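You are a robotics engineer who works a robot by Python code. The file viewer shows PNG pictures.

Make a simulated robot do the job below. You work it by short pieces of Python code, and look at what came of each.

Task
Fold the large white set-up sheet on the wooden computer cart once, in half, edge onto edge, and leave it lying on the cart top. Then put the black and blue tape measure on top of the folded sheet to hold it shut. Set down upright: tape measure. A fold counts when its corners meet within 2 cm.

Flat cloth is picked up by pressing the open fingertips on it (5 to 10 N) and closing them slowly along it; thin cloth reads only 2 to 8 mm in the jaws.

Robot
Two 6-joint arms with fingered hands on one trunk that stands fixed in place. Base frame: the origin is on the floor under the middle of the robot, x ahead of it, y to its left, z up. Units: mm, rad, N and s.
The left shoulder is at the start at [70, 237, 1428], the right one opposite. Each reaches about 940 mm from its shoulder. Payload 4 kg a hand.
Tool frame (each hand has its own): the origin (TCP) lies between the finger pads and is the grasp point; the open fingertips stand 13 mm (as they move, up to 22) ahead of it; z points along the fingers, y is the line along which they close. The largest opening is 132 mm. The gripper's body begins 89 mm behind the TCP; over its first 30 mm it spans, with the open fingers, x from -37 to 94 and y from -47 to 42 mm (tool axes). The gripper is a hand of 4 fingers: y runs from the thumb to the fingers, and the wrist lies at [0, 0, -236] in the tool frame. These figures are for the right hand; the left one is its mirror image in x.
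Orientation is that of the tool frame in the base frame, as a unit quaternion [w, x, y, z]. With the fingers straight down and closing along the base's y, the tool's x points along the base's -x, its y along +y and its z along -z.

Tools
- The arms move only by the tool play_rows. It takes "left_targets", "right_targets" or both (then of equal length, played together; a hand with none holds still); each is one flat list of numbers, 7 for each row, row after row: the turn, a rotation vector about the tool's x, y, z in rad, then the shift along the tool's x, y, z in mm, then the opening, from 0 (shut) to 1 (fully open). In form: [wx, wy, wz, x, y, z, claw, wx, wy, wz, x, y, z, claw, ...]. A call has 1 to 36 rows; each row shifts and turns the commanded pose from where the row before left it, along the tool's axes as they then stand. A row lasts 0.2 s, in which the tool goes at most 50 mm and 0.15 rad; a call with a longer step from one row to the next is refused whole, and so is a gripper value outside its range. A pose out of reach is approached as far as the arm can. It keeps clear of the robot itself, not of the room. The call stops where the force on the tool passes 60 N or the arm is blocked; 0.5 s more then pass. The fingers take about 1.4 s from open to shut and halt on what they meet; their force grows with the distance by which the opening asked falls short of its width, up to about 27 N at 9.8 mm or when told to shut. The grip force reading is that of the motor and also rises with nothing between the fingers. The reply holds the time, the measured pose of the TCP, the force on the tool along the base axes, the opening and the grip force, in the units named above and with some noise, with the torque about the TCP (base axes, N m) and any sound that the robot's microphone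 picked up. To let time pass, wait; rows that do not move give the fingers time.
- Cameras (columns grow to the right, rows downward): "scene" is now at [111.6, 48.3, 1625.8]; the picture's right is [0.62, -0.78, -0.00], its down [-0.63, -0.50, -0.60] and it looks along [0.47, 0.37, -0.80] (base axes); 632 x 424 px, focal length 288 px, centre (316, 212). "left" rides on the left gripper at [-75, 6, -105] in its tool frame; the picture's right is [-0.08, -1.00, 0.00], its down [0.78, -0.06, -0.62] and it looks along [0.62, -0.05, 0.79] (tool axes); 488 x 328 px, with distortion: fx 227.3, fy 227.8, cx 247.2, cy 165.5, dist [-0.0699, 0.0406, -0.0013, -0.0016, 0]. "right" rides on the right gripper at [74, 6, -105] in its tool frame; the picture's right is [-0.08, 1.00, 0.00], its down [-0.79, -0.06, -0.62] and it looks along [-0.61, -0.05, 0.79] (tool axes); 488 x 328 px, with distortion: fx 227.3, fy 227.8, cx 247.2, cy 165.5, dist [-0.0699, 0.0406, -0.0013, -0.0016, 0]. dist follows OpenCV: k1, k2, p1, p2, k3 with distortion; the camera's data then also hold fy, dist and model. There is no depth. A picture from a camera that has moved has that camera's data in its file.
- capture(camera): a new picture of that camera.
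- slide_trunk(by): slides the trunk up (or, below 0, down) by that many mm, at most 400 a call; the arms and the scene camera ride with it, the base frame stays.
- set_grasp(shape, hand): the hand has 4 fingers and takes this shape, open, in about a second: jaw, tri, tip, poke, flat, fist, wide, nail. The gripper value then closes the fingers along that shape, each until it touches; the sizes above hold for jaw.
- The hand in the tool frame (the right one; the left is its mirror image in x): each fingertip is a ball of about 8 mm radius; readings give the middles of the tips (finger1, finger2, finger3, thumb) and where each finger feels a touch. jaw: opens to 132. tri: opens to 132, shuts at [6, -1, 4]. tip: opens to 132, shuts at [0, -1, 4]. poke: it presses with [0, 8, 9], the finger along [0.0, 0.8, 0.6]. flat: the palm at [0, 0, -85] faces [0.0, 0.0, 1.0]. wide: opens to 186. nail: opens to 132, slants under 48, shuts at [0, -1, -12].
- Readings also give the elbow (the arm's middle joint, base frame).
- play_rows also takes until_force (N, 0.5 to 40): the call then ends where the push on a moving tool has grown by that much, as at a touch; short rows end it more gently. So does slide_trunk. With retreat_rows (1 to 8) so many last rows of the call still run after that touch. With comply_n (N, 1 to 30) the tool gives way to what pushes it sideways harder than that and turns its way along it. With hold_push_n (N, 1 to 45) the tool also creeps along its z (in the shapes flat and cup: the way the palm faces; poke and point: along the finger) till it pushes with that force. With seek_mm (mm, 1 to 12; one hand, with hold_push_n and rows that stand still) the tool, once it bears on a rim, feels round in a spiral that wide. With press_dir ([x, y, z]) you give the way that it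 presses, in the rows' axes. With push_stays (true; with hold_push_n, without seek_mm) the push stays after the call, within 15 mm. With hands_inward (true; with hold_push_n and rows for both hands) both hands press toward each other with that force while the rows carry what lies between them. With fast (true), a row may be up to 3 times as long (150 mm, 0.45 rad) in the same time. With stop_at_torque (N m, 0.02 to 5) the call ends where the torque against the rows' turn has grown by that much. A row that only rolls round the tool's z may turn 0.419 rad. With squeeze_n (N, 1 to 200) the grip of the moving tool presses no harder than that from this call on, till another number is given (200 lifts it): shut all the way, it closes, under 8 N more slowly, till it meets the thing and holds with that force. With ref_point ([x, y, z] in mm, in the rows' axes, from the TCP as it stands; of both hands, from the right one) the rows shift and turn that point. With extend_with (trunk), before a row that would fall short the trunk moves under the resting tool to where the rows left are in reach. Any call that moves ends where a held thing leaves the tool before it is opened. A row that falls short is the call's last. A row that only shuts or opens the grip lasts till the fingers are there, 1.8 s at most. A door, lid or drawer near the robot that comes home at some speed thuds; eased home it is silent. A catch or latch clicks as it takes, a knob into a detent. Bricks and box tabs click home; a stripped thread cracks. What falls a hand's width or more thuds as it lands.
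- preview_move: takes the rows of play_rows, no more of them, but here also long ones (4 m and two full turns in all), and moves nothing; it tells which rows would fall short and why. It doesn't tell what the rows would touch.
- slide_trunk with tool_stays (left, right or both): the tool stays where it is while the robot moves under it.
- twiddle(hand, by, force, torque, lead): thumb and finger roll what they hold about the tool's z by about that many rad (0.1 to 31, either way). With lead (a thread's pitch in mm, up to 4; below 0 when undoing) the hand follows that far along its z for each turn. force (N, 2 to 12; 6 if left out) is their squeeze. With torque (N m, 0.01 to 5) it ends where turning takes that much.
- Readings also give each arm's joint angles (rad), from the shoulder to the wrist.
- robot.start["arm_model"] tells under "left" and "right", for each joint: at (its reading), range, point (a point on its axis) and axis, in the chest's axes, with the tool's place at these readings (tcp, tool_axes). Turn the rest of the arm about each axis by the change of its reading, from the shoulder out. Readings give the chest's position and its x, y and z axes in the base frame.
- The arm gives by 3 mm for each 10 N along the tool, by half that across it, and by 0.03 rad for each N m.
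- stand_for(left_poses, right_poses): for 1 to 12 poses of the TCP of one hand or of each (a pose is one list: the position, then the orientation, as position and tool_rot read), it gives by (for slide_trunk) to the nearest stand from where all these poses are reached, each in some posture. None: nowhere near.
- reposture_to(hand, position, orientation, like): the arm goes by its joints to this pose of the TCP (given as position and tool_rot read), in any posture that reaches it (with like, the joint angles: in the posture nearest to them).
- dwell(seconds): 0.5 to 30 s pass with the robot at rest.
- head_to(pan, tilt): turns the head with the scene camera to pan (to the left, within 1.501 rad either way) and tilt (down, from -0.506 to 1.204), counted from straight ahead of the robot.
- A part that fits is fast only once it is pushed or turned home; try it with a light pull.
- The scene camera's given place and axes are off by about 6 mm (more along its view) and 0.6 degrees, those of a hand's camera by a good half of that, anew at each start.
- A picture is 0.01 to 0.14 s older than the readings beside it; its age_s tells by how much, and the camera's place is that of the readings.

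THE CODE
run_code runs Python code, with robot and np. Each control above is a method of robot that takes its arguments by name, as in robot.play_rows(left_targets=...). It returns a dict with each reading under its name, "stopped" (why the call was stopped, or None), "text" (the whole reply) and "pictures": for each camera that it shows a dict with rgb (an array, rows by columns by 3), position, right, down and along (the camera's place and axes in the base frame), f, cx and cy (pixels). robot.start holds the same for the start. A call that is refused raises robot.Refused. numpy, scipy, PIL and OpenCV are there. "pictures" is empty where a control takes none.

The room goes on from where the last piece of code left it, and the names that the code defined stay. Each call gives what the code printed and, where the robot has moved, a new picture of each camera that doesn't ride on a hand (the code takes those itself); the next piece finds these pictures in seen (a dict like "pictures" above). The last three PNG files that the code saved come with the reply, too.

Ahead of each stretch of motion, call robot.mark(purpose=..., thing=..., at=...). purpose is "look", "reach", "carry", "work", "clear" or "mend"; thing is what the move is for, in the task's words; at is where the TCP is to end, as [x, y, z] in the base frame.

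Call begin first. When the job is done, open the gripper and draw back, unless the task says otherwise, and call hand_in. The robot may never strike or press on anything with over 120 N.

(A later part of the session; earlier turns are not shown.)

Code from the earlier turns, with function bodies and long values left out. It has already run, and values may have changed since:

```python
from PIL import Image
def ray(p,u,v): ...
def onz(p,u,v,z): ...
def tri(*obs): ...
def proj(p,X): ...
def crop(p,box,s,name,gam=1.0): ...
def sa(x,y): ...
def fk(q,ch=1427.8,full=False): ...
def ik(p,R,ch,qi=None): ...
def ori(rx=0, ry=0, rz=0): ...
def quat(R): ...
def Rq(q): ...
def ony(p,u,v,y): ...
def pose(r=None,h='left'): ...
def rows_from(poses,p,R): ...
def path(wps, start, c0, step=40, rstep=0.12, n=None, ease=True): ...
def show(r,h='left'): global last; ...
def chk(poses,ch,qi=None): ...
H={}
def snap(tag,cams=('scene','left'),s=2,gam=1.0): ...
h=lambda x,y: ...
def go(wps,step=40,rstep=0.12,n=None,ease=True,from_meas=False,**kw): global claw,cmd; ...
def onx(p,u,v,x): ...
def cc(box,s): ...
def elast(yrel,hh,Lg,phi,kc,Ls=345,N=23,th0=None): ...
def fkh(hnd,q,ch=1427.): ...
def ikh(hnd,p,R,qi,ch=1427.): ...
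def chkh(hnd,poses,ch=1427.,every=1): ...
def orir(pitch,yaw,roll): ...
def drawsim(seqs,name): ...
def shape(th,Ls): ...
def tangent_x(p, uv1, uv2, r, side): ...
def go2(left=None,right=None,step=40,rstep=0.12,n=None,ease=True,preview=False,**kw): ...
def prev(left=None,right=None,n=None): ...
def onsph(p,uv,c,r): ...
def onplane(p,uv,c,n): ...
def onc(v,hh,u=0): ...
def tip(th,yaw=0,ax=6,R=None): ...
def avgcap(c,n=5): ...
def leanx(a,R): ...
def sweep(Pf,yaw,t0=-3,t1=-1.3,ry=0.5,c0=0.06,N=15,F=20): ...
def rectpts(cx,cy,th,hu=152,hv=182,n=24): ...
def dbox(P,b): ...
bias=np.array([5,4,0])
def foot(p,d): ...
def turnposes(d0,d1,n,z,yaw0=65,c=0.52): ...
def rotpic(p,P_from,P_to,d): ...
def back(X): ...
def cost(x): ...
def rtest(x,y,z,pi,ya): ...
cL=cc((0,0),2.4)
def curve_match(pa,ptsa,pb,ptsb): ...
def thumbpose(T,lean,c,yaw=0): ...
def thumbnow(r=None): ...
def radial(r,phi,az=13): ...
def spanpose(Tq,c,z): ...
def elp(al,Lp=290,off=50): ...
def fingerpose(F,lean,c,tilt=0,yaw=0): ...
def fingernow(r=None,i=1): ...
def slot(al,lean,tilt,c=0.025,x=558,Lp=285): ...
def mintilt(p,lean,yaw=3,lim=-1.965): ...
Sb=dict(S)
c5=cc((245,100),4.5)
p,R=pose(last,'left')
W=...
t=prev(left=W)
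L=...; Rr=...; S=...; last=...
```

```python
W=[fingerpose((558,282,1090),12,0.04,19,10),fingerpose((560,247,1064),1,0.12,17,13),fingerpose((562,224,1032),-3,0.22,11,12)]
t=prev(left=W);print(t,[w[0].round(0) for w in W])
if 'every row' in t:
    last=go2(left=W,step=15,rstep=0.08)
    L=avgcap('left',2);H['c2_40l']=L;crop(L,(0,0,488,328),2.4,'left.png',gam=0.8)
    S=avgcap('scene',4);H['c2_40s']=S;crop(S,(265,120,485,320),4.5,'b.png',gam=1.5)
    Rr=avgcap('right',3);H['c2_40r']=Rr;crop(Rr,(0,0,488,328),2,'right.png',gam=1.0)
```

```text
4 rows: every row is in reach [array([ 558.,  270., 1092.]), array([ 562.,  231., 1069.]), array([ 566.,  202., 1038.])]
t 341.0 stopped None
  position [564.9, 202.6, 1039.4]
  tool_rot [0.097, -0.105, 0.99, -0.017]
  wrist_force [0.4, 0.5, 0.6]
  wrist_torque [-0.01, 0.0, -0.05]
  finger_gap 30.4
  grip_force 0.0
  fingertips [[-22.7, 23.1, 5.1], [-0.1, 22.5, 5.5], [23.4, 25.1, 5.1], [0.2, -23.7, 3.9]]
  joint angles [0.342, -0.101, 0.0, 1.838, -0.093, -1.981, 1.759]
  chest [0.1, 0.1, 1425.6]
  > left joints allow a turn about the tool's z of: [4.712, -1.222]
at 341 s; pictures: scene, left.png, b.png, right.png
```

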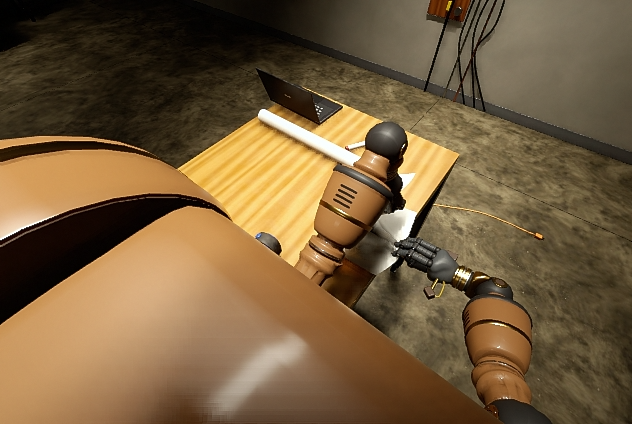

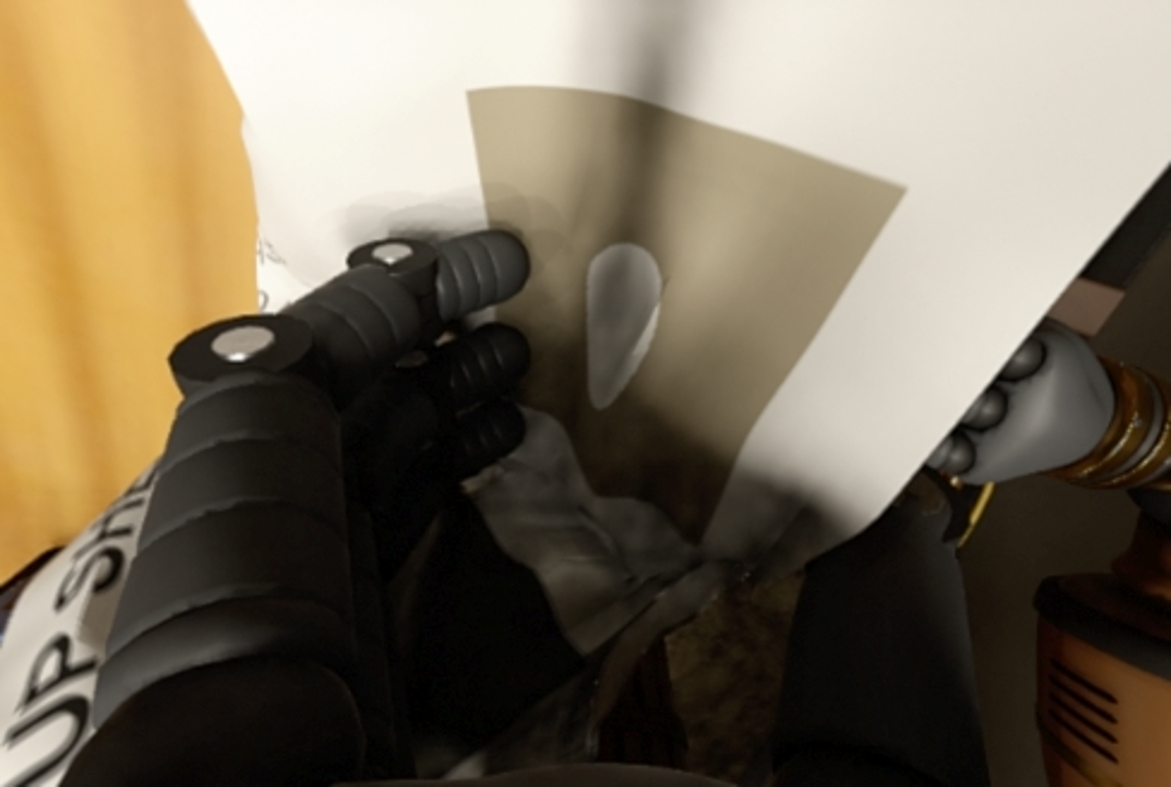

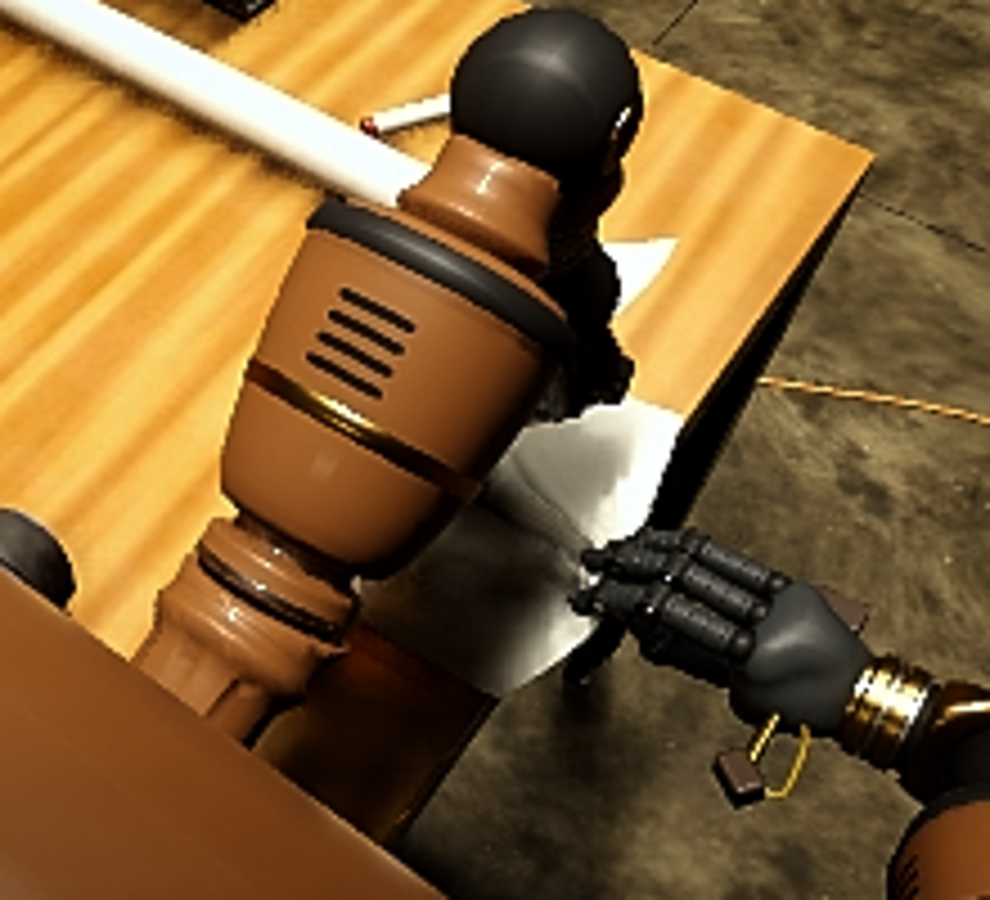

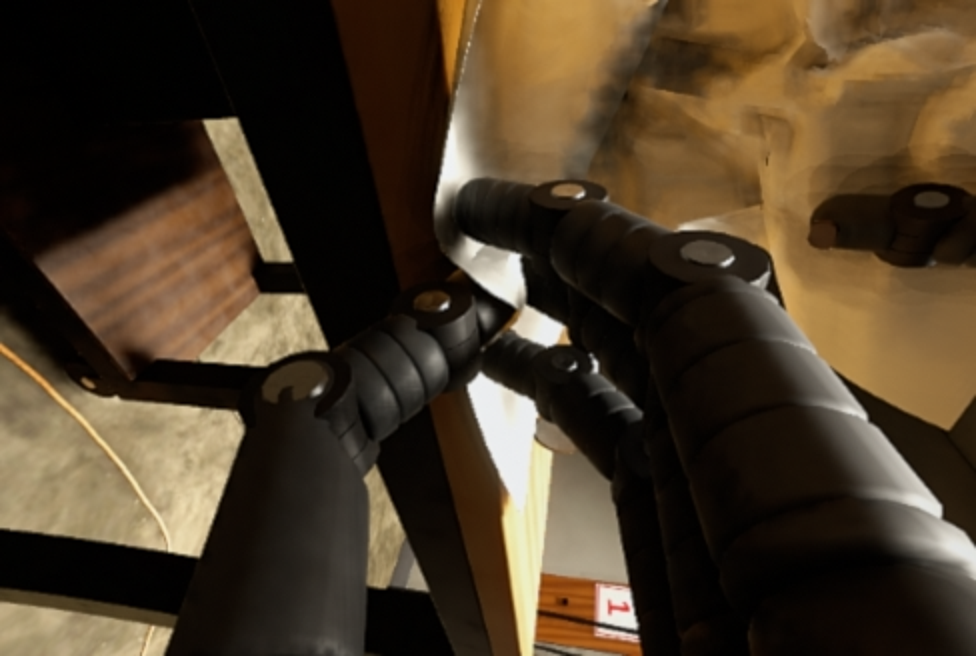

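```python
S=avgcap('scene',6);H['c2_40s']=S;Sb=dict(S);Sb['position']=np.array(S['position'])-bias;c6=cc((265,120),4.5)
L=avgcap('left',8);H['c2_40l']=L;Rr=avgcap('right',8);H['c2_40r']=Rr
print('Af',tri((Rr,*h(950,430)),(Sb,*c6(678,240))))
print('Bf',tri((Rr,*h(522,510)),(Sb,*c6(683,415))))
print('Bn',[onz(Sb,*c6(500,695),z).round(0) for z in (920,940,960)])
crop(L,(0,100,488,328),2.4,'left.png',gam=0.45);crop(Rr,(200,0,488,250),3.6,'right.png',gam=0.6)
crop(S,(300,190,420,300),8,'b.png',gam=0.5)
print([fingernow(i=i).round(0) for i in range(4)])
```

```text
Af (array([ 656.64,  167.21, 1114.85]), [np.float64(0.520178385277162), np.float64(0.5201783852771782)])
Bf (array([709.13, 135.67, 926.36]), [np.float64(2.7202942310509832), np.float64(2.7202942310508265)])
Bn [array([461., 125., 920.]), array([451., 122., 940.]), array([441., 120., 960.])]
[array([ 583.,  230., 1037.]), array([ 561.,  225., 1033.]), array([ 538.,  222., 1029.]), array([ 570.,  179., 1037.])]
at 341 s; pictures: left.png, right.png, b.png
```

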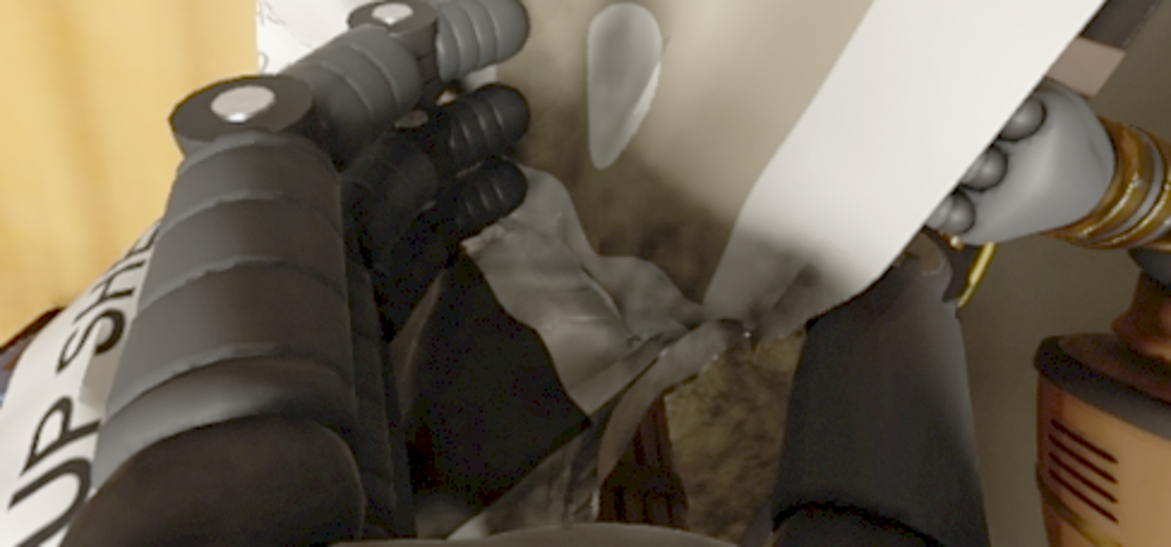

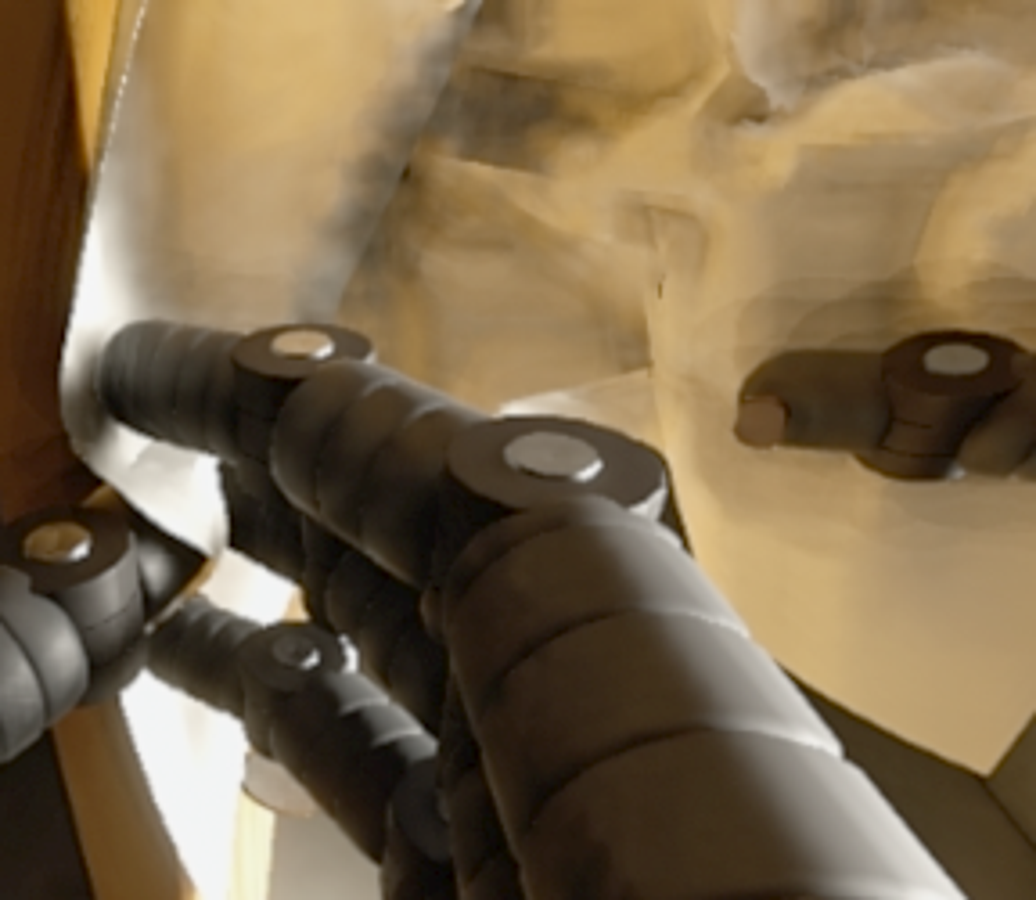

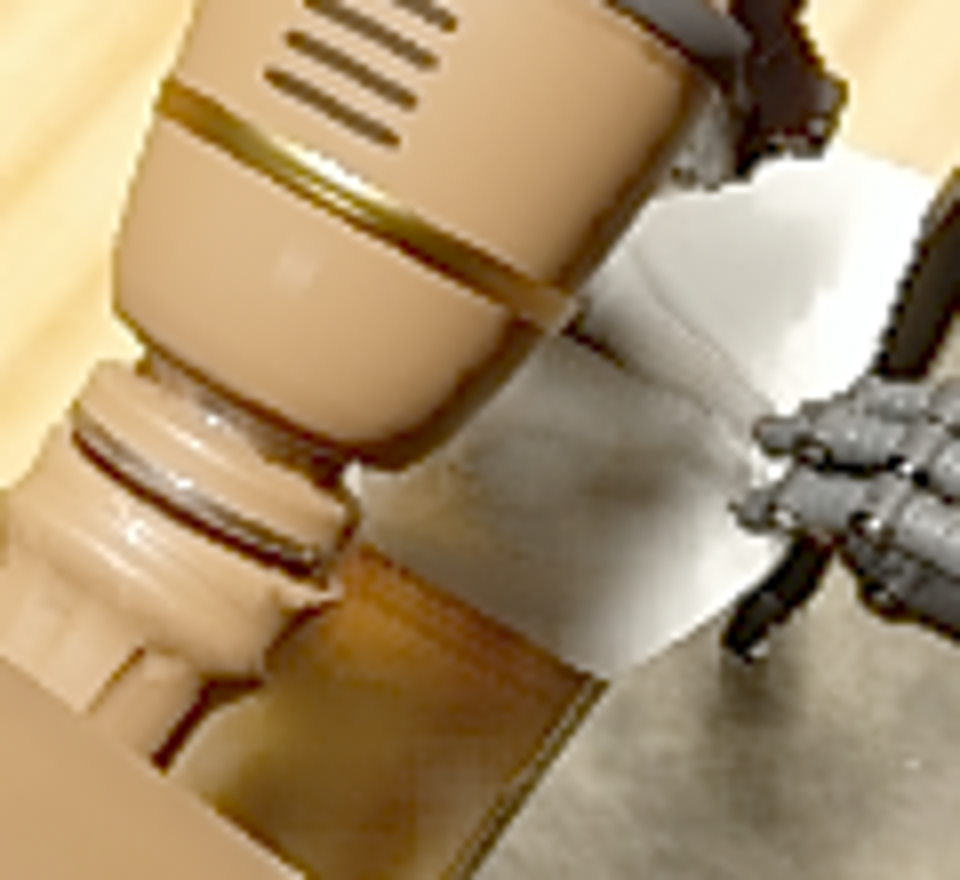

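```python
S=avgcap('scene',6);L=avgcap('left',4);Rr=avgcap('right',4)
H['c3_0s']=S;H['c3_0l']=L;H['c3_0r']=Rr
crop(S,(0,0,632,424),2,'scene.png',1.6)
crop(L,(0,0,488,328),2.4,'left.png',1.0)
crop(Rr,(0,0,488,328),2.4,'right.png',1.0)
for p in (S,L,Rr): print(np.round(p['position']),np.round(p['along'],2),np.round(p['right'],2),np.round(p['down'],2))
```

```text
[ 112.   48. 1625.] [ 0.47  0.37 -0.8 ] [ 0.62 -0.78 -0.  ] [-0.63 -0.5  -0.6 ]
[ 613.  225. 1154.] [-0.42 -0.19 -0.89] [ 0.28 -0.96  0.07] [-0.86 -0.22  0.46]
[486.  12. 950.] [ 0.62  0.77 -0.18] [0.08 0.17 0.98] [ 0.78 -0.62  0.04]
at 341 s; pictures: scene.png, left.png, right.png
```

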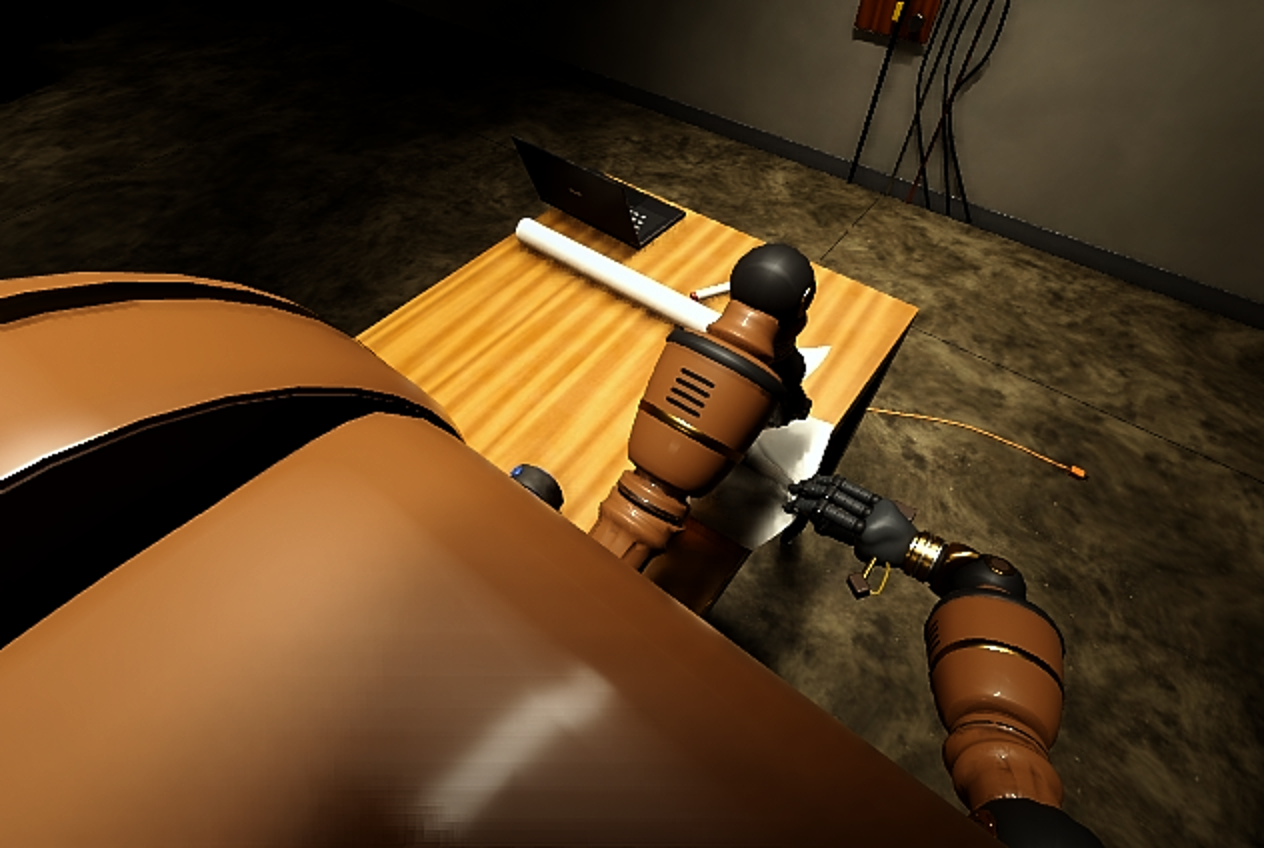

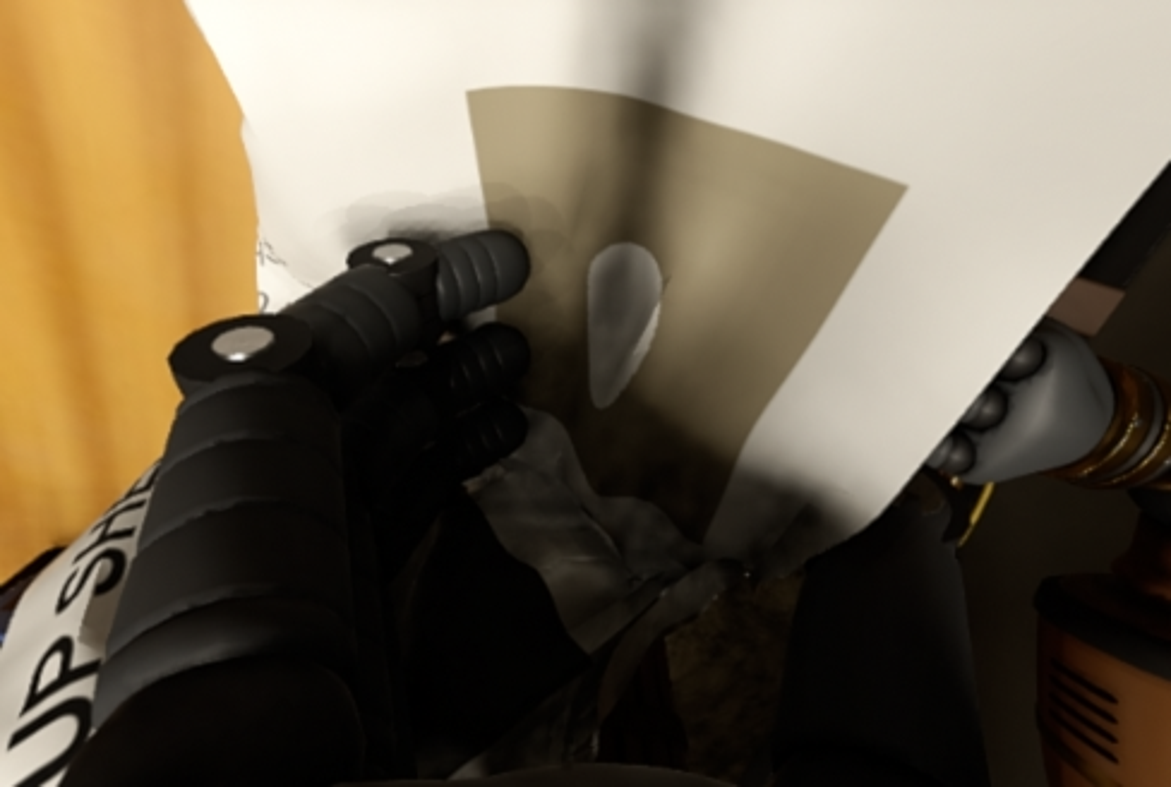

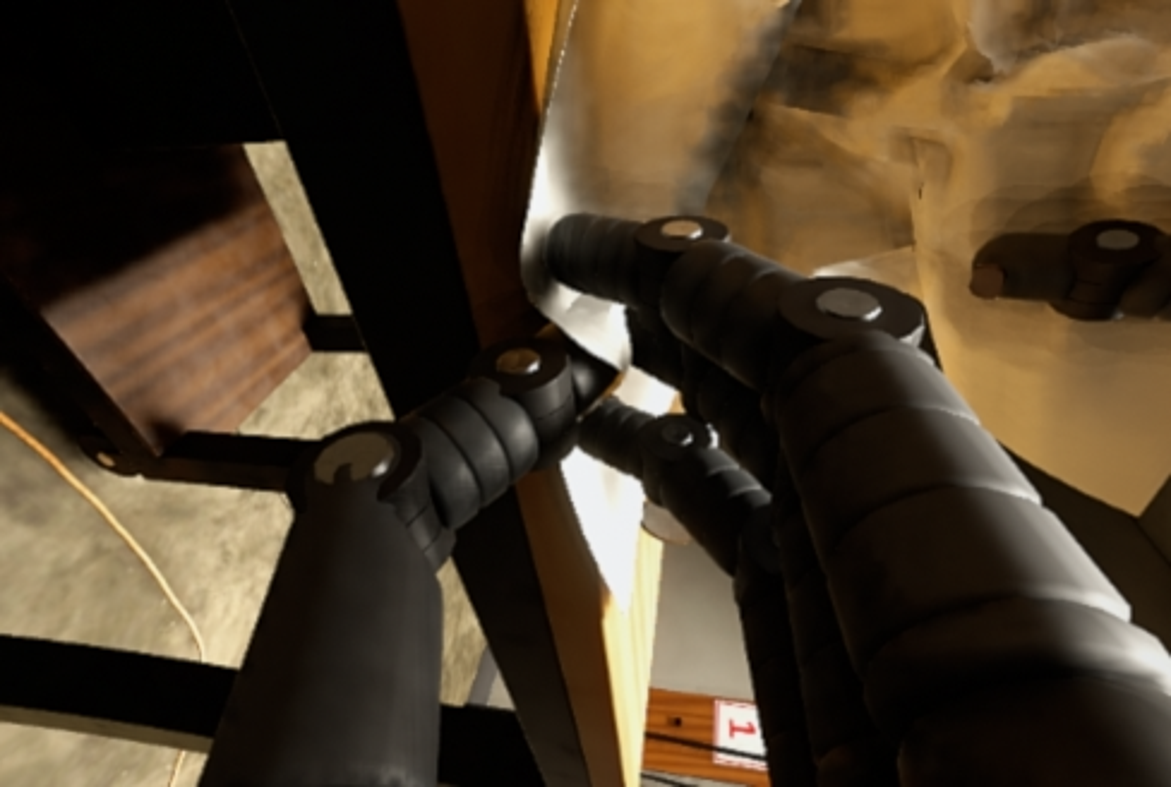

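```python
a=(255*(Rr['rgb']/255.)**0.6).astype(np.uint8)
Image.fromarray(a).rotate(90,expand=True).resize((328*3,488*3),Image.BICUBIC).save('r_rot.png')
crop(L,(0,0,488,328),2.6,'left.png',0.45)
crop(S,(300,130,470,320),5,'scene.png',0.8)
```

```text
at 341 s; pictures: r_rot.png, left.png, scene.png
```

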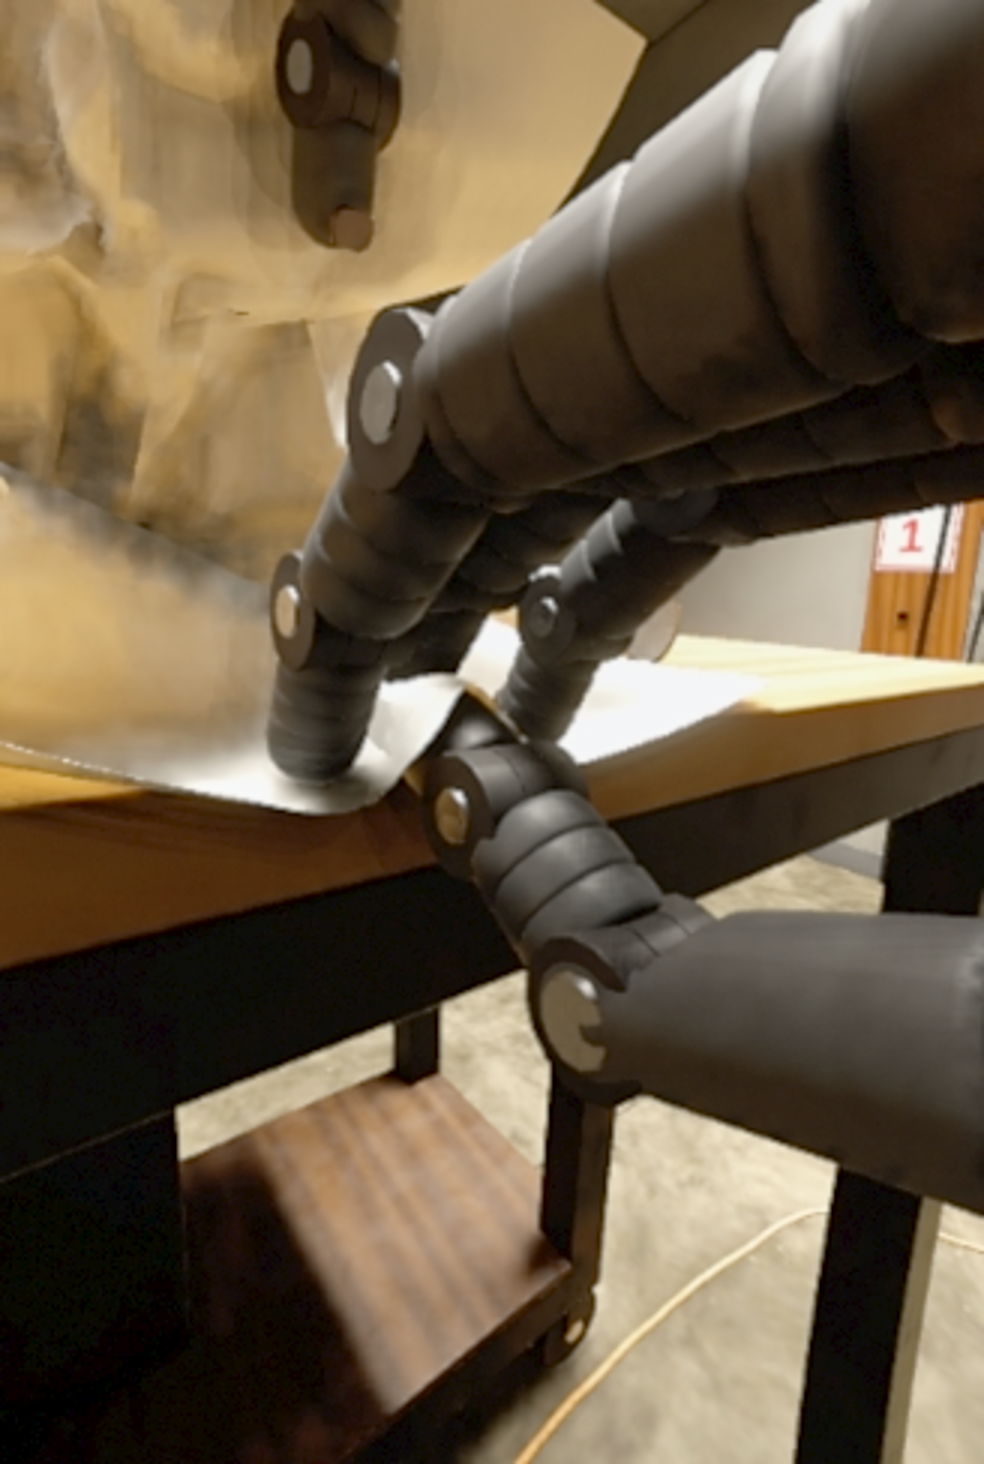

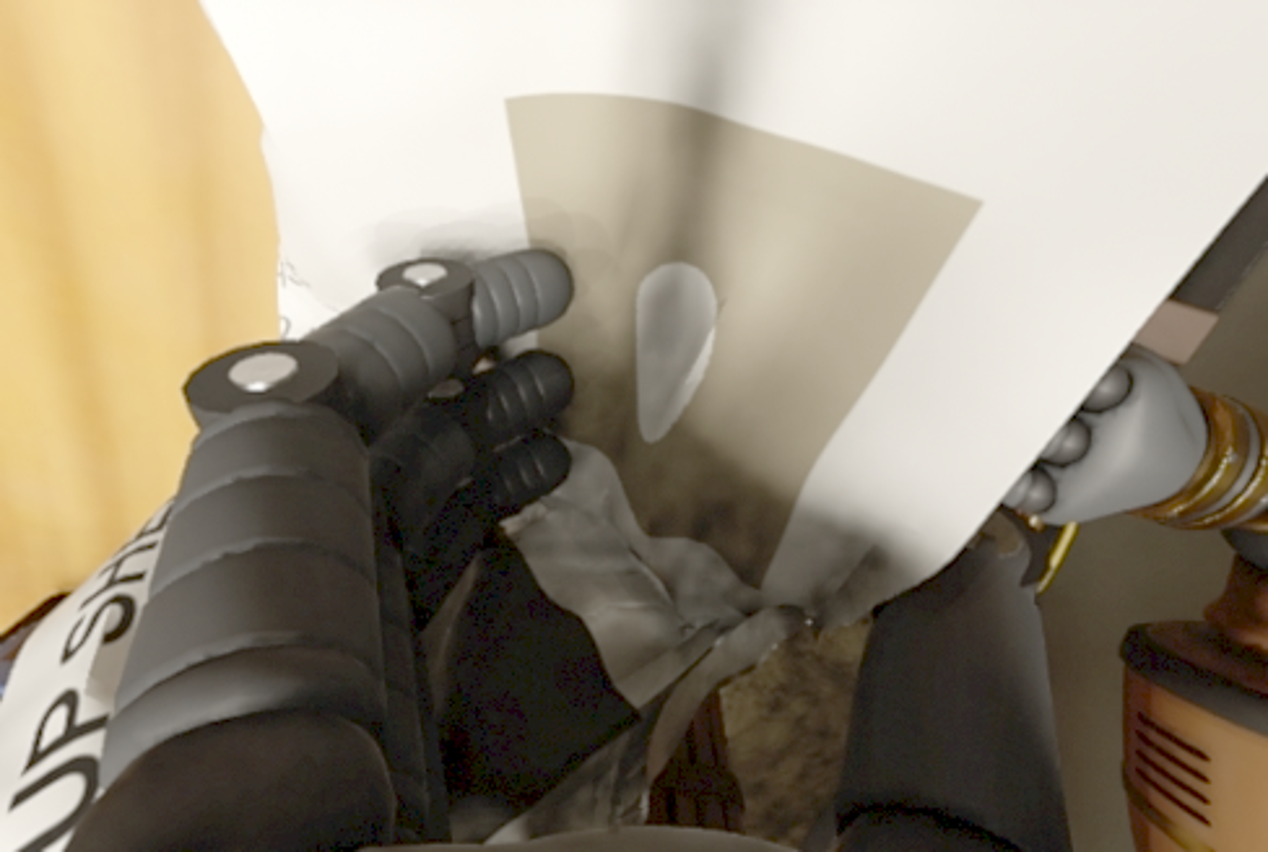

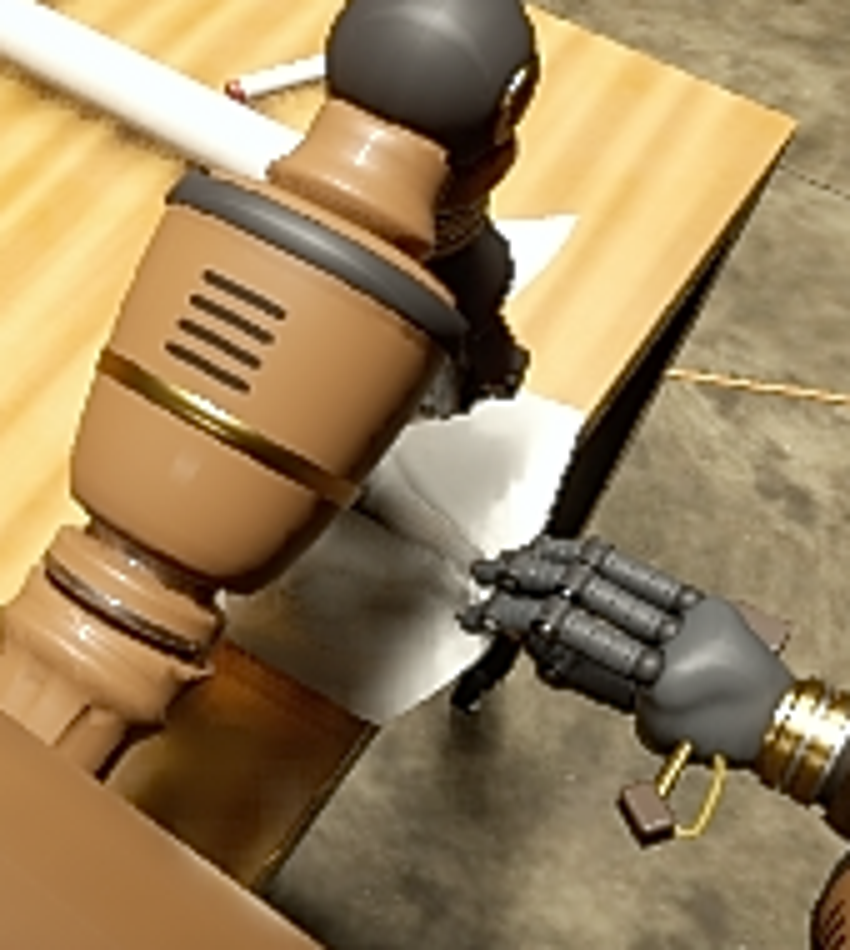

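```python
p,R=pose(last,'left')
tips=[p+R@np.array(t) for t in last['left_fingertips']]
for t in tips: print(np.round(t),np.round(np.array(proj(L,t))*2.6))
print('Afar',np.round(np.array(proj(L,np.array([657,167,1115.])))*2.6))
def onplane(pic,u,v,P0,n):
    r=ray(pic,u,v)
    o,d=(r if isinstance(r,tuple) else (pic['position'],r))
    return o+d*((P0-o)@n)/(d@n)
P1=tips[0]+np.array([-3,-7,-3.]);P2=np.array([657,167,1115.])
for P3 in (np.array([572,183,1062.]),np.array([572,175,1065.])):
    n=np.cross(P2-P1,P3-P1);n/=np.linalg.norm(n);print('n',np.round(n,2))
    pts={k:onplane(L,u/2.6,v/2.6,P1,n) for k,(u,v) in dict(rdeep=(506,98),rsh=(982,203),rsh2=(810,480),rsh3=(762,590),e1=(1268,178),e2=(950,560),rd2=(525,250)).items()}
    for k,v in pts.items(): print(k,np.round(v))
    ea=pts['e2']-P2;ea/=np.linalg.norm(ea);eb=np.cross(n,ea)
    for k,v in list(pts.items())+[('f1',tips[0]),('f2',tips[1]),('f3',tips[2])]: print(k,np.round([(v-P2)@ea,(v-P2)@eb,(v-P2)@n]))
```

```text
[ 583.  230. 1037.] [[536. 286.]]
[ 561.  225. 1033.] [[542. 382.]]
[ 538.  222. 1029.] [[534. 463.]]
[ 570.  179. 1037.] [[751. 400.]]
Afar [[ 5497. -2773.]]
n [ 0.35 -0.58 -0.74]
rdeep [ 614.  242. 1036.]
rsh [ 619.  181. 1086.]
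rsh2 [ 569.  175. 1067.]
rsh3 [ 535.  168. 1056.]
e1 [ 626.  166. 1101.]
e2 [ 569.  155. 1083.]
rd2 [ 588.  234. 1029.]
rdeep [ 58. 102.  -0.]
rsh [44. 25. -0.]
rsh2 [97. 26.  0.]
rsh3 [134.  23.   0.]
e1 [33.  4. -0.]
e2 [95. -0. -0.]
rd2 [85. 97. -0.]
f1 [87. 89. -5.]
f2 [109.  85.  -6.]
f3 [133.  83. -10.]
n [ 0.39 -0.54 -0.75]
rdeep [ 614.  241. 1039.]
rsh [ 619.  181. 1085.]
rsh2 [ 568.  173. 1064.]
rsh3 [ 530.  165. 1051.]
e1 [ 627.  165. 1100.]
e2 [ 566.  151. 1079.]
rd2 [ 588.  234. 1031.]
rdeep [ 56. 101.  -0.]
rsh [44. 25.  0.]
rsh2 [99. 27. -0.]
rsh3 [140.  24.  -0.]
e1 [34.  5. -0.]
e2 [99.  0. -0.]
rd2 [83. 97.  0.]
f1 [86. 90. -5.]
f2 [108.  86.  -7.]
f3 [131.  85. -11.]
at 341 s; pictures: none, as the robot has not moved
```

```python
F0=fingernow()
W=[fingerpose(F0+(np.array([596,203,1012.])-F0)*s,-3-11*s,0.22+(0.75-0.22)*s,11-2*s,12) for s in (0.25,0.5,0.75,1.0)]
print([np.round(w[0]) for w in W])
t=prev(left=W);print(t)
if 'short' not in t.lower() or 'no row' in t.lower() or 'none' in t.lower():
    robot.mark(purpose='work',thing='set-up sheet',at=[float(x) for x in W[-1][0]])
    last=go2(left=W,n=10)
    print(np.round(fingernow()),np.round(thumbnow()))
    S=avgcap('scene',4);L=avgcap('left',3);Rr=avgcap('right',3)
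    H['c3_1s']=S;H['c3_1l']=L;H['c3_1r']=Rr
    crop(S,(290,130,470,320),5,'scene.png',0.9)
    crop(L,(0,0,488,328),2.6,'left.png',0.6)
    a=(255*(Rr['rgb']/255.)**0.7).astype(np.uint8)
    Image.fromarray(a).rotate(90,expand=True).resize((328*3,488*3),Image.BICUBIC).save('r_rot.png')
```

```text
[array([ 576.,  189., 1036.]), array([ 586.,  176., 1033.]), array([ 596.,  162., 1032.]), array([ 607.,  149., 1031.])]
2 rows: every row is in reach
t 343.9 stopped None
  position [605.2, 150.2, 1031.4]
  tool_rot [0.089, -0.109, 0.983, -0.114]
  wrist_force [-0.7, 0.7, 0.0]
  wrist_torque [0.03, 0.01, 0.03]
  finger_gap 99.5
  grip_force 0.1
  fingertips [[-23.2, 57.0, 6.6], [-0.4, 56.7, 6.0], [23.2, 61.2, 5.3], [-0.3, -59.8, 3.5]]
  joint angles [0.426, -0.106, 0.0, 1.669, 0.11, -1.881, 1.871]
  chest [0.1, 0.2, 1425.6]
  > left joints allow a turn about the tool's z of: [4.887, -1.047]
[ 596.  203. 1012.] [ 618.   93. 1043.]
at 345 s; pictures: scene, scene.png, left.png, r_rot.png
```

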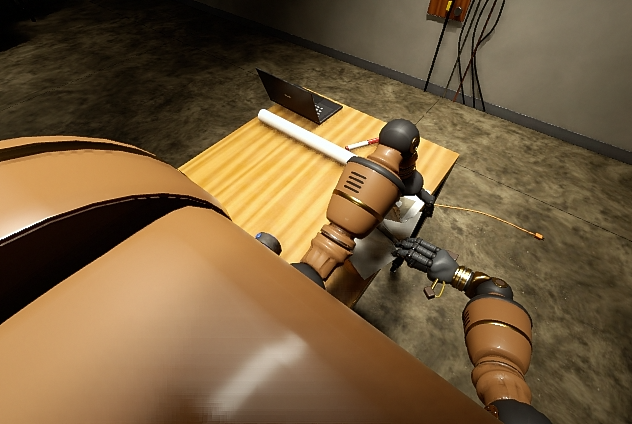

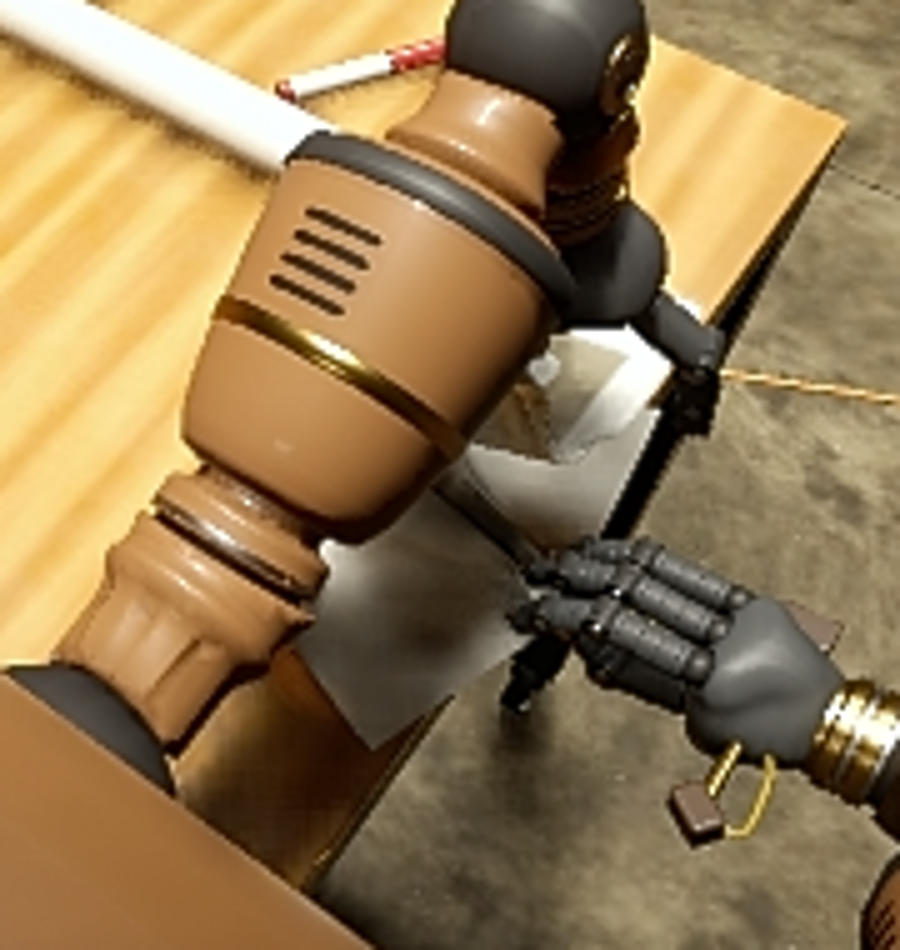

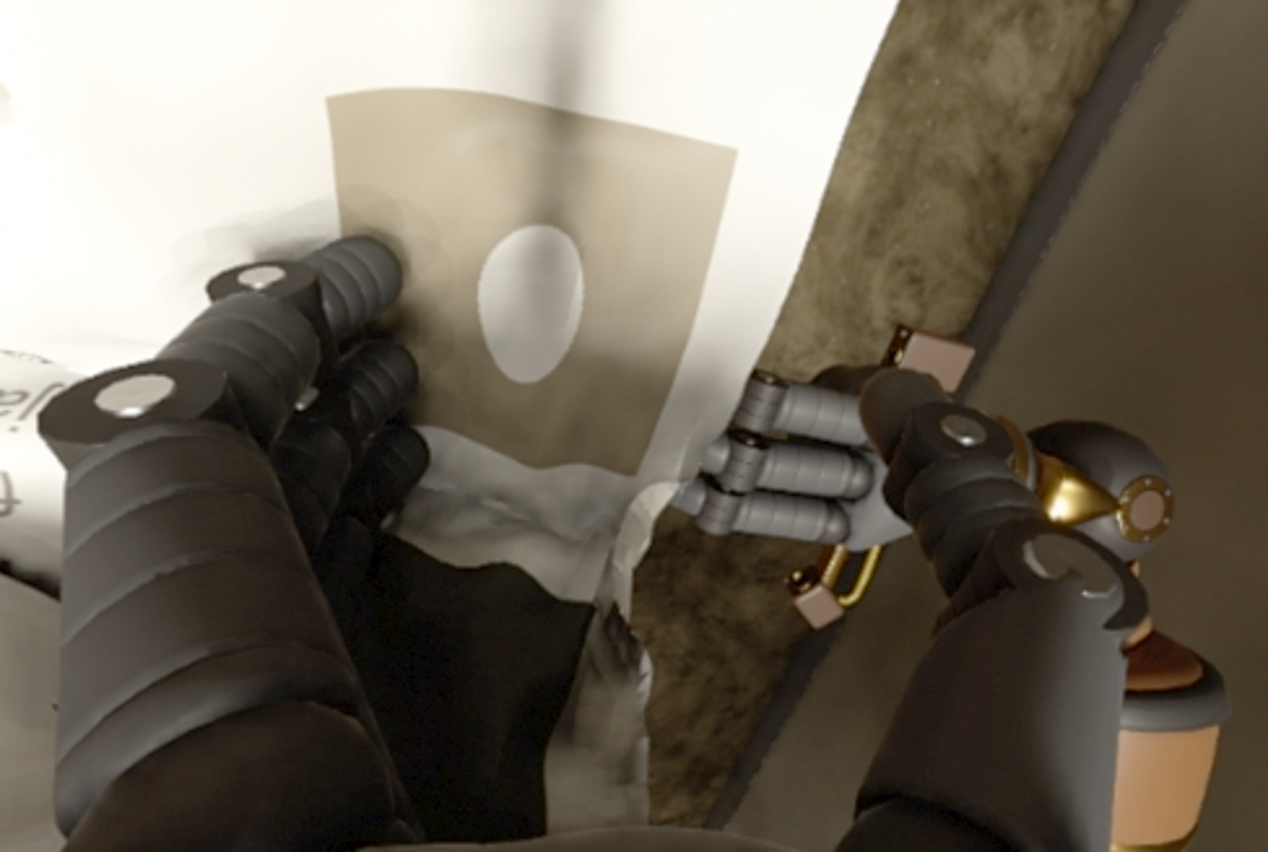

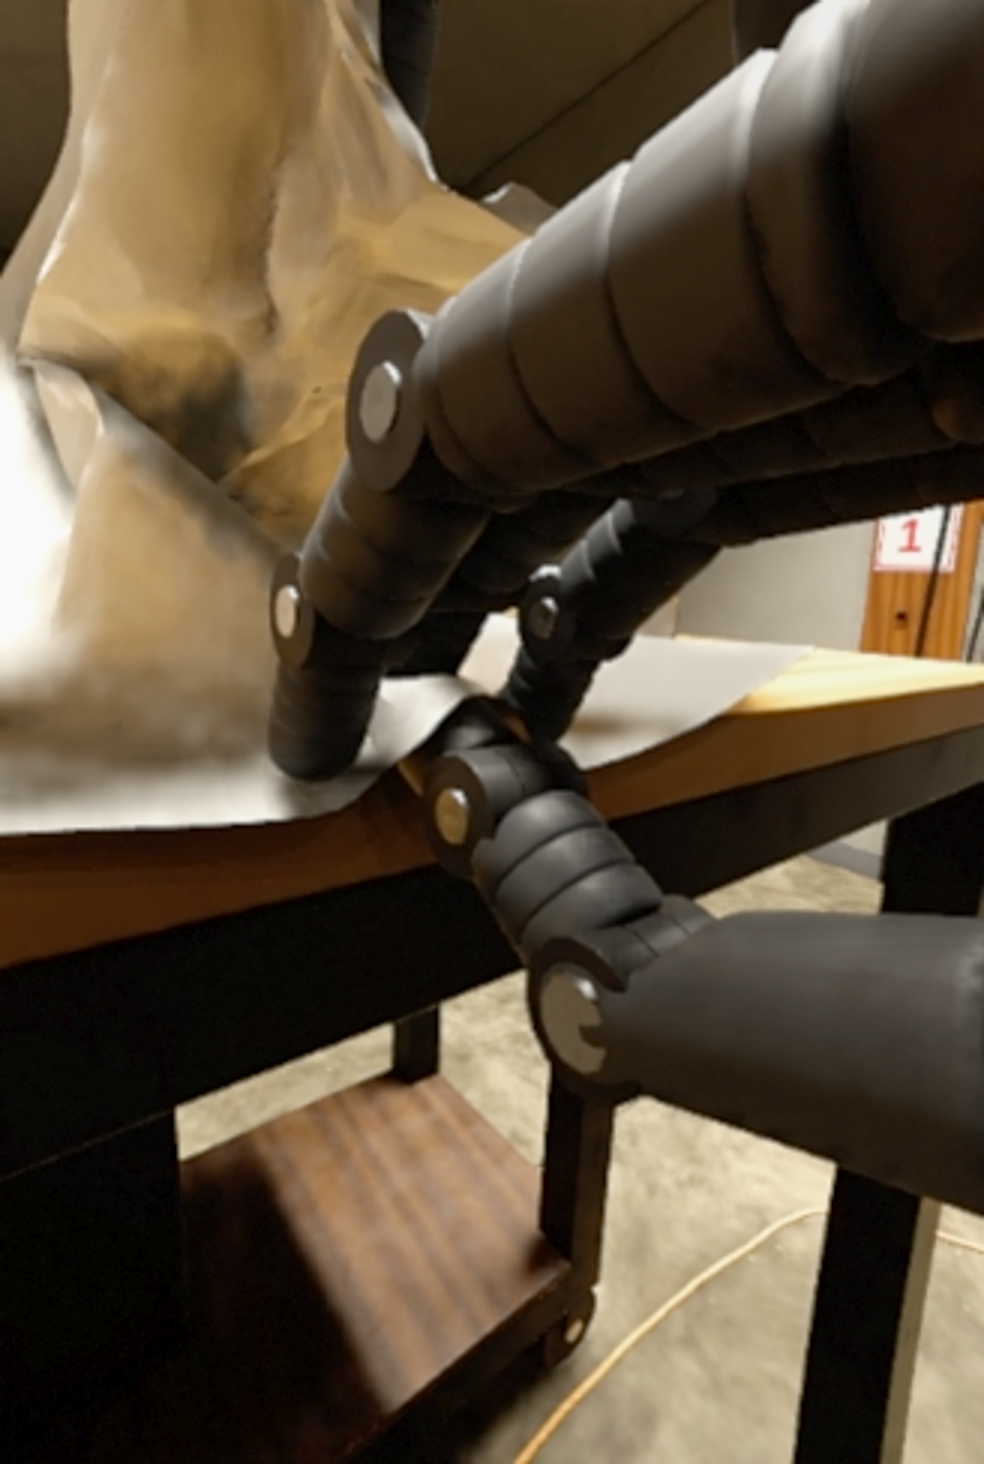

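```python
Sb=dict(S);Sb['position']=S['position']-bias
def rr(x,y): # rotated right picture (3x) -> u,v
    return (488-y/3-0.5, x/3-0.5)
def s5(x,y): return (290+x/5-0.5,130+y/5-0.5)
print('Bnear',np.round(onz(Sb,*s5(373,748),916)))
print('near side pt',np.round(onz(Sb,*s5(285,650),916)))
o,d=ray(Rr,*rr(818,647));print('Bfar ray',[np.round(o+d*t) for t in (220,240,260,280)])
for nm,(x,y) in dict(kink=(25,355),k2=(100,410),k3=(230,485),wall_top=(330,5),val=(430,180),left=(70,0)).items():
    o,d=ray(Rr,*rr(x,y));print(nm,[np.round(o+d*(yy-o[1])/d[1]).tolist() for yy in (130,180,230,280,330)])
# A edge in left picture
for nm,(x,y) in dict(a1=(897,2),a2=(790,300),a3=(700,450),a4=(660,520),a5=(632,590),a6=(650,680),a7=(650,820)).items():
    o,d=ray(L,x/2.6,y/2.6);print(nm,[np.round(o+d*t).tolist() for t in (90,110,130,150)])
crop(S,(340,150,450,290),8,'scene.png',0.8)
```

```text
Bnear [432. 141. 916.]
near side pt [451. 210. 916.]
Bfar ray [array([684., 108., 940.]), array([702., 117., 939.]), array([720., 126., 938.]), array([738., 135., 937.])]
kink [[496.0, 130.0, 981.0], [500.0, 180.0, 993.0], [504.0, 230.0, 1006.0], [508.0, 280.0, 1019.0], [512.0, 330.0, 1032.0]]
k2 [[505.0, 130.0, 975.0], [512.0, 180.0, 985.0], [520.0, 230.0, 996.0], [528.0, 280.0, 1006.0], [535.0, 330.0, 1017.0]]
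k3 [[523.0, 130.0, 967.0], [539.0, 180.0, 973.0], [554.0, 230.0, 980.0], [570.0, 280.0, 987.0], [585.0, 330.0, 994.0]]
wall_top [[541.0, 130.0, 1043.0], [564.0, 180.0, 1083.0], [587.0, 230.0, 1122.0], [609.0, 280.0, 1162.0], [632.0, 330.0, 1201.0]]
val [[560.0, 130.0, 1026.0], [591.0, 180.0, 1058.0], [622.0, 230.0, 1090.0], [654.0, 280.0, 1122.0], [685.0, 330.0, 1154.0]]
left [[505.0, 130.0, 1025.0], [512.0, 180.0, 1057.0], [520.0, 230.0, 1088.0], [528.0, 280.0, 1120.0], [536.0, 330.0, 1151.0]]
a1 [[678.0, 149.0, 1068.0], [683.0, 139.0, 1051.0], [688.0, 128.0, 1035.0], [693.0, 118.0, 1018.0]]
a2 [[641.0, 147.0, 1066.0], [638.0, 137.0, 1050.0], [635.0, 126.0, 1033.0], [632.0, 116.0, 1016.0]]
a3 [[617.0, 155.0, 1070.0], [608.0, 146.0, 1054.0], [600.0, 137.0, 1039.0], [591.0, 129.0, 1023.0]]
a4 [[606.0, 160.0, 1074.0], [595.0, 152.0, 1059.0], [585.0, 144.0, 1044.0], [574.0, 136.0, 1030.0]]
a5 [[597.0, 163.0, 1080.0], [585.0, 156.0, 1066.0], [572.0, 149.0, 1052.0], [559.0, 142.0, 1039.0]]
a6 [[590.0, 161.0, 1090.0], [575.0, 153.0, 1078.0], [561.0, 146.0, 1067.0], [546.0, 138.0, 1055.0]]
a7 [[580.0, 162.0, 1104.0], [563.0, 155.0, 1095.0], [547.0, 147.0, 1087.0], [530.0, 140.0, 1079.0]]
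at 345 s; pictures: scene.png
```

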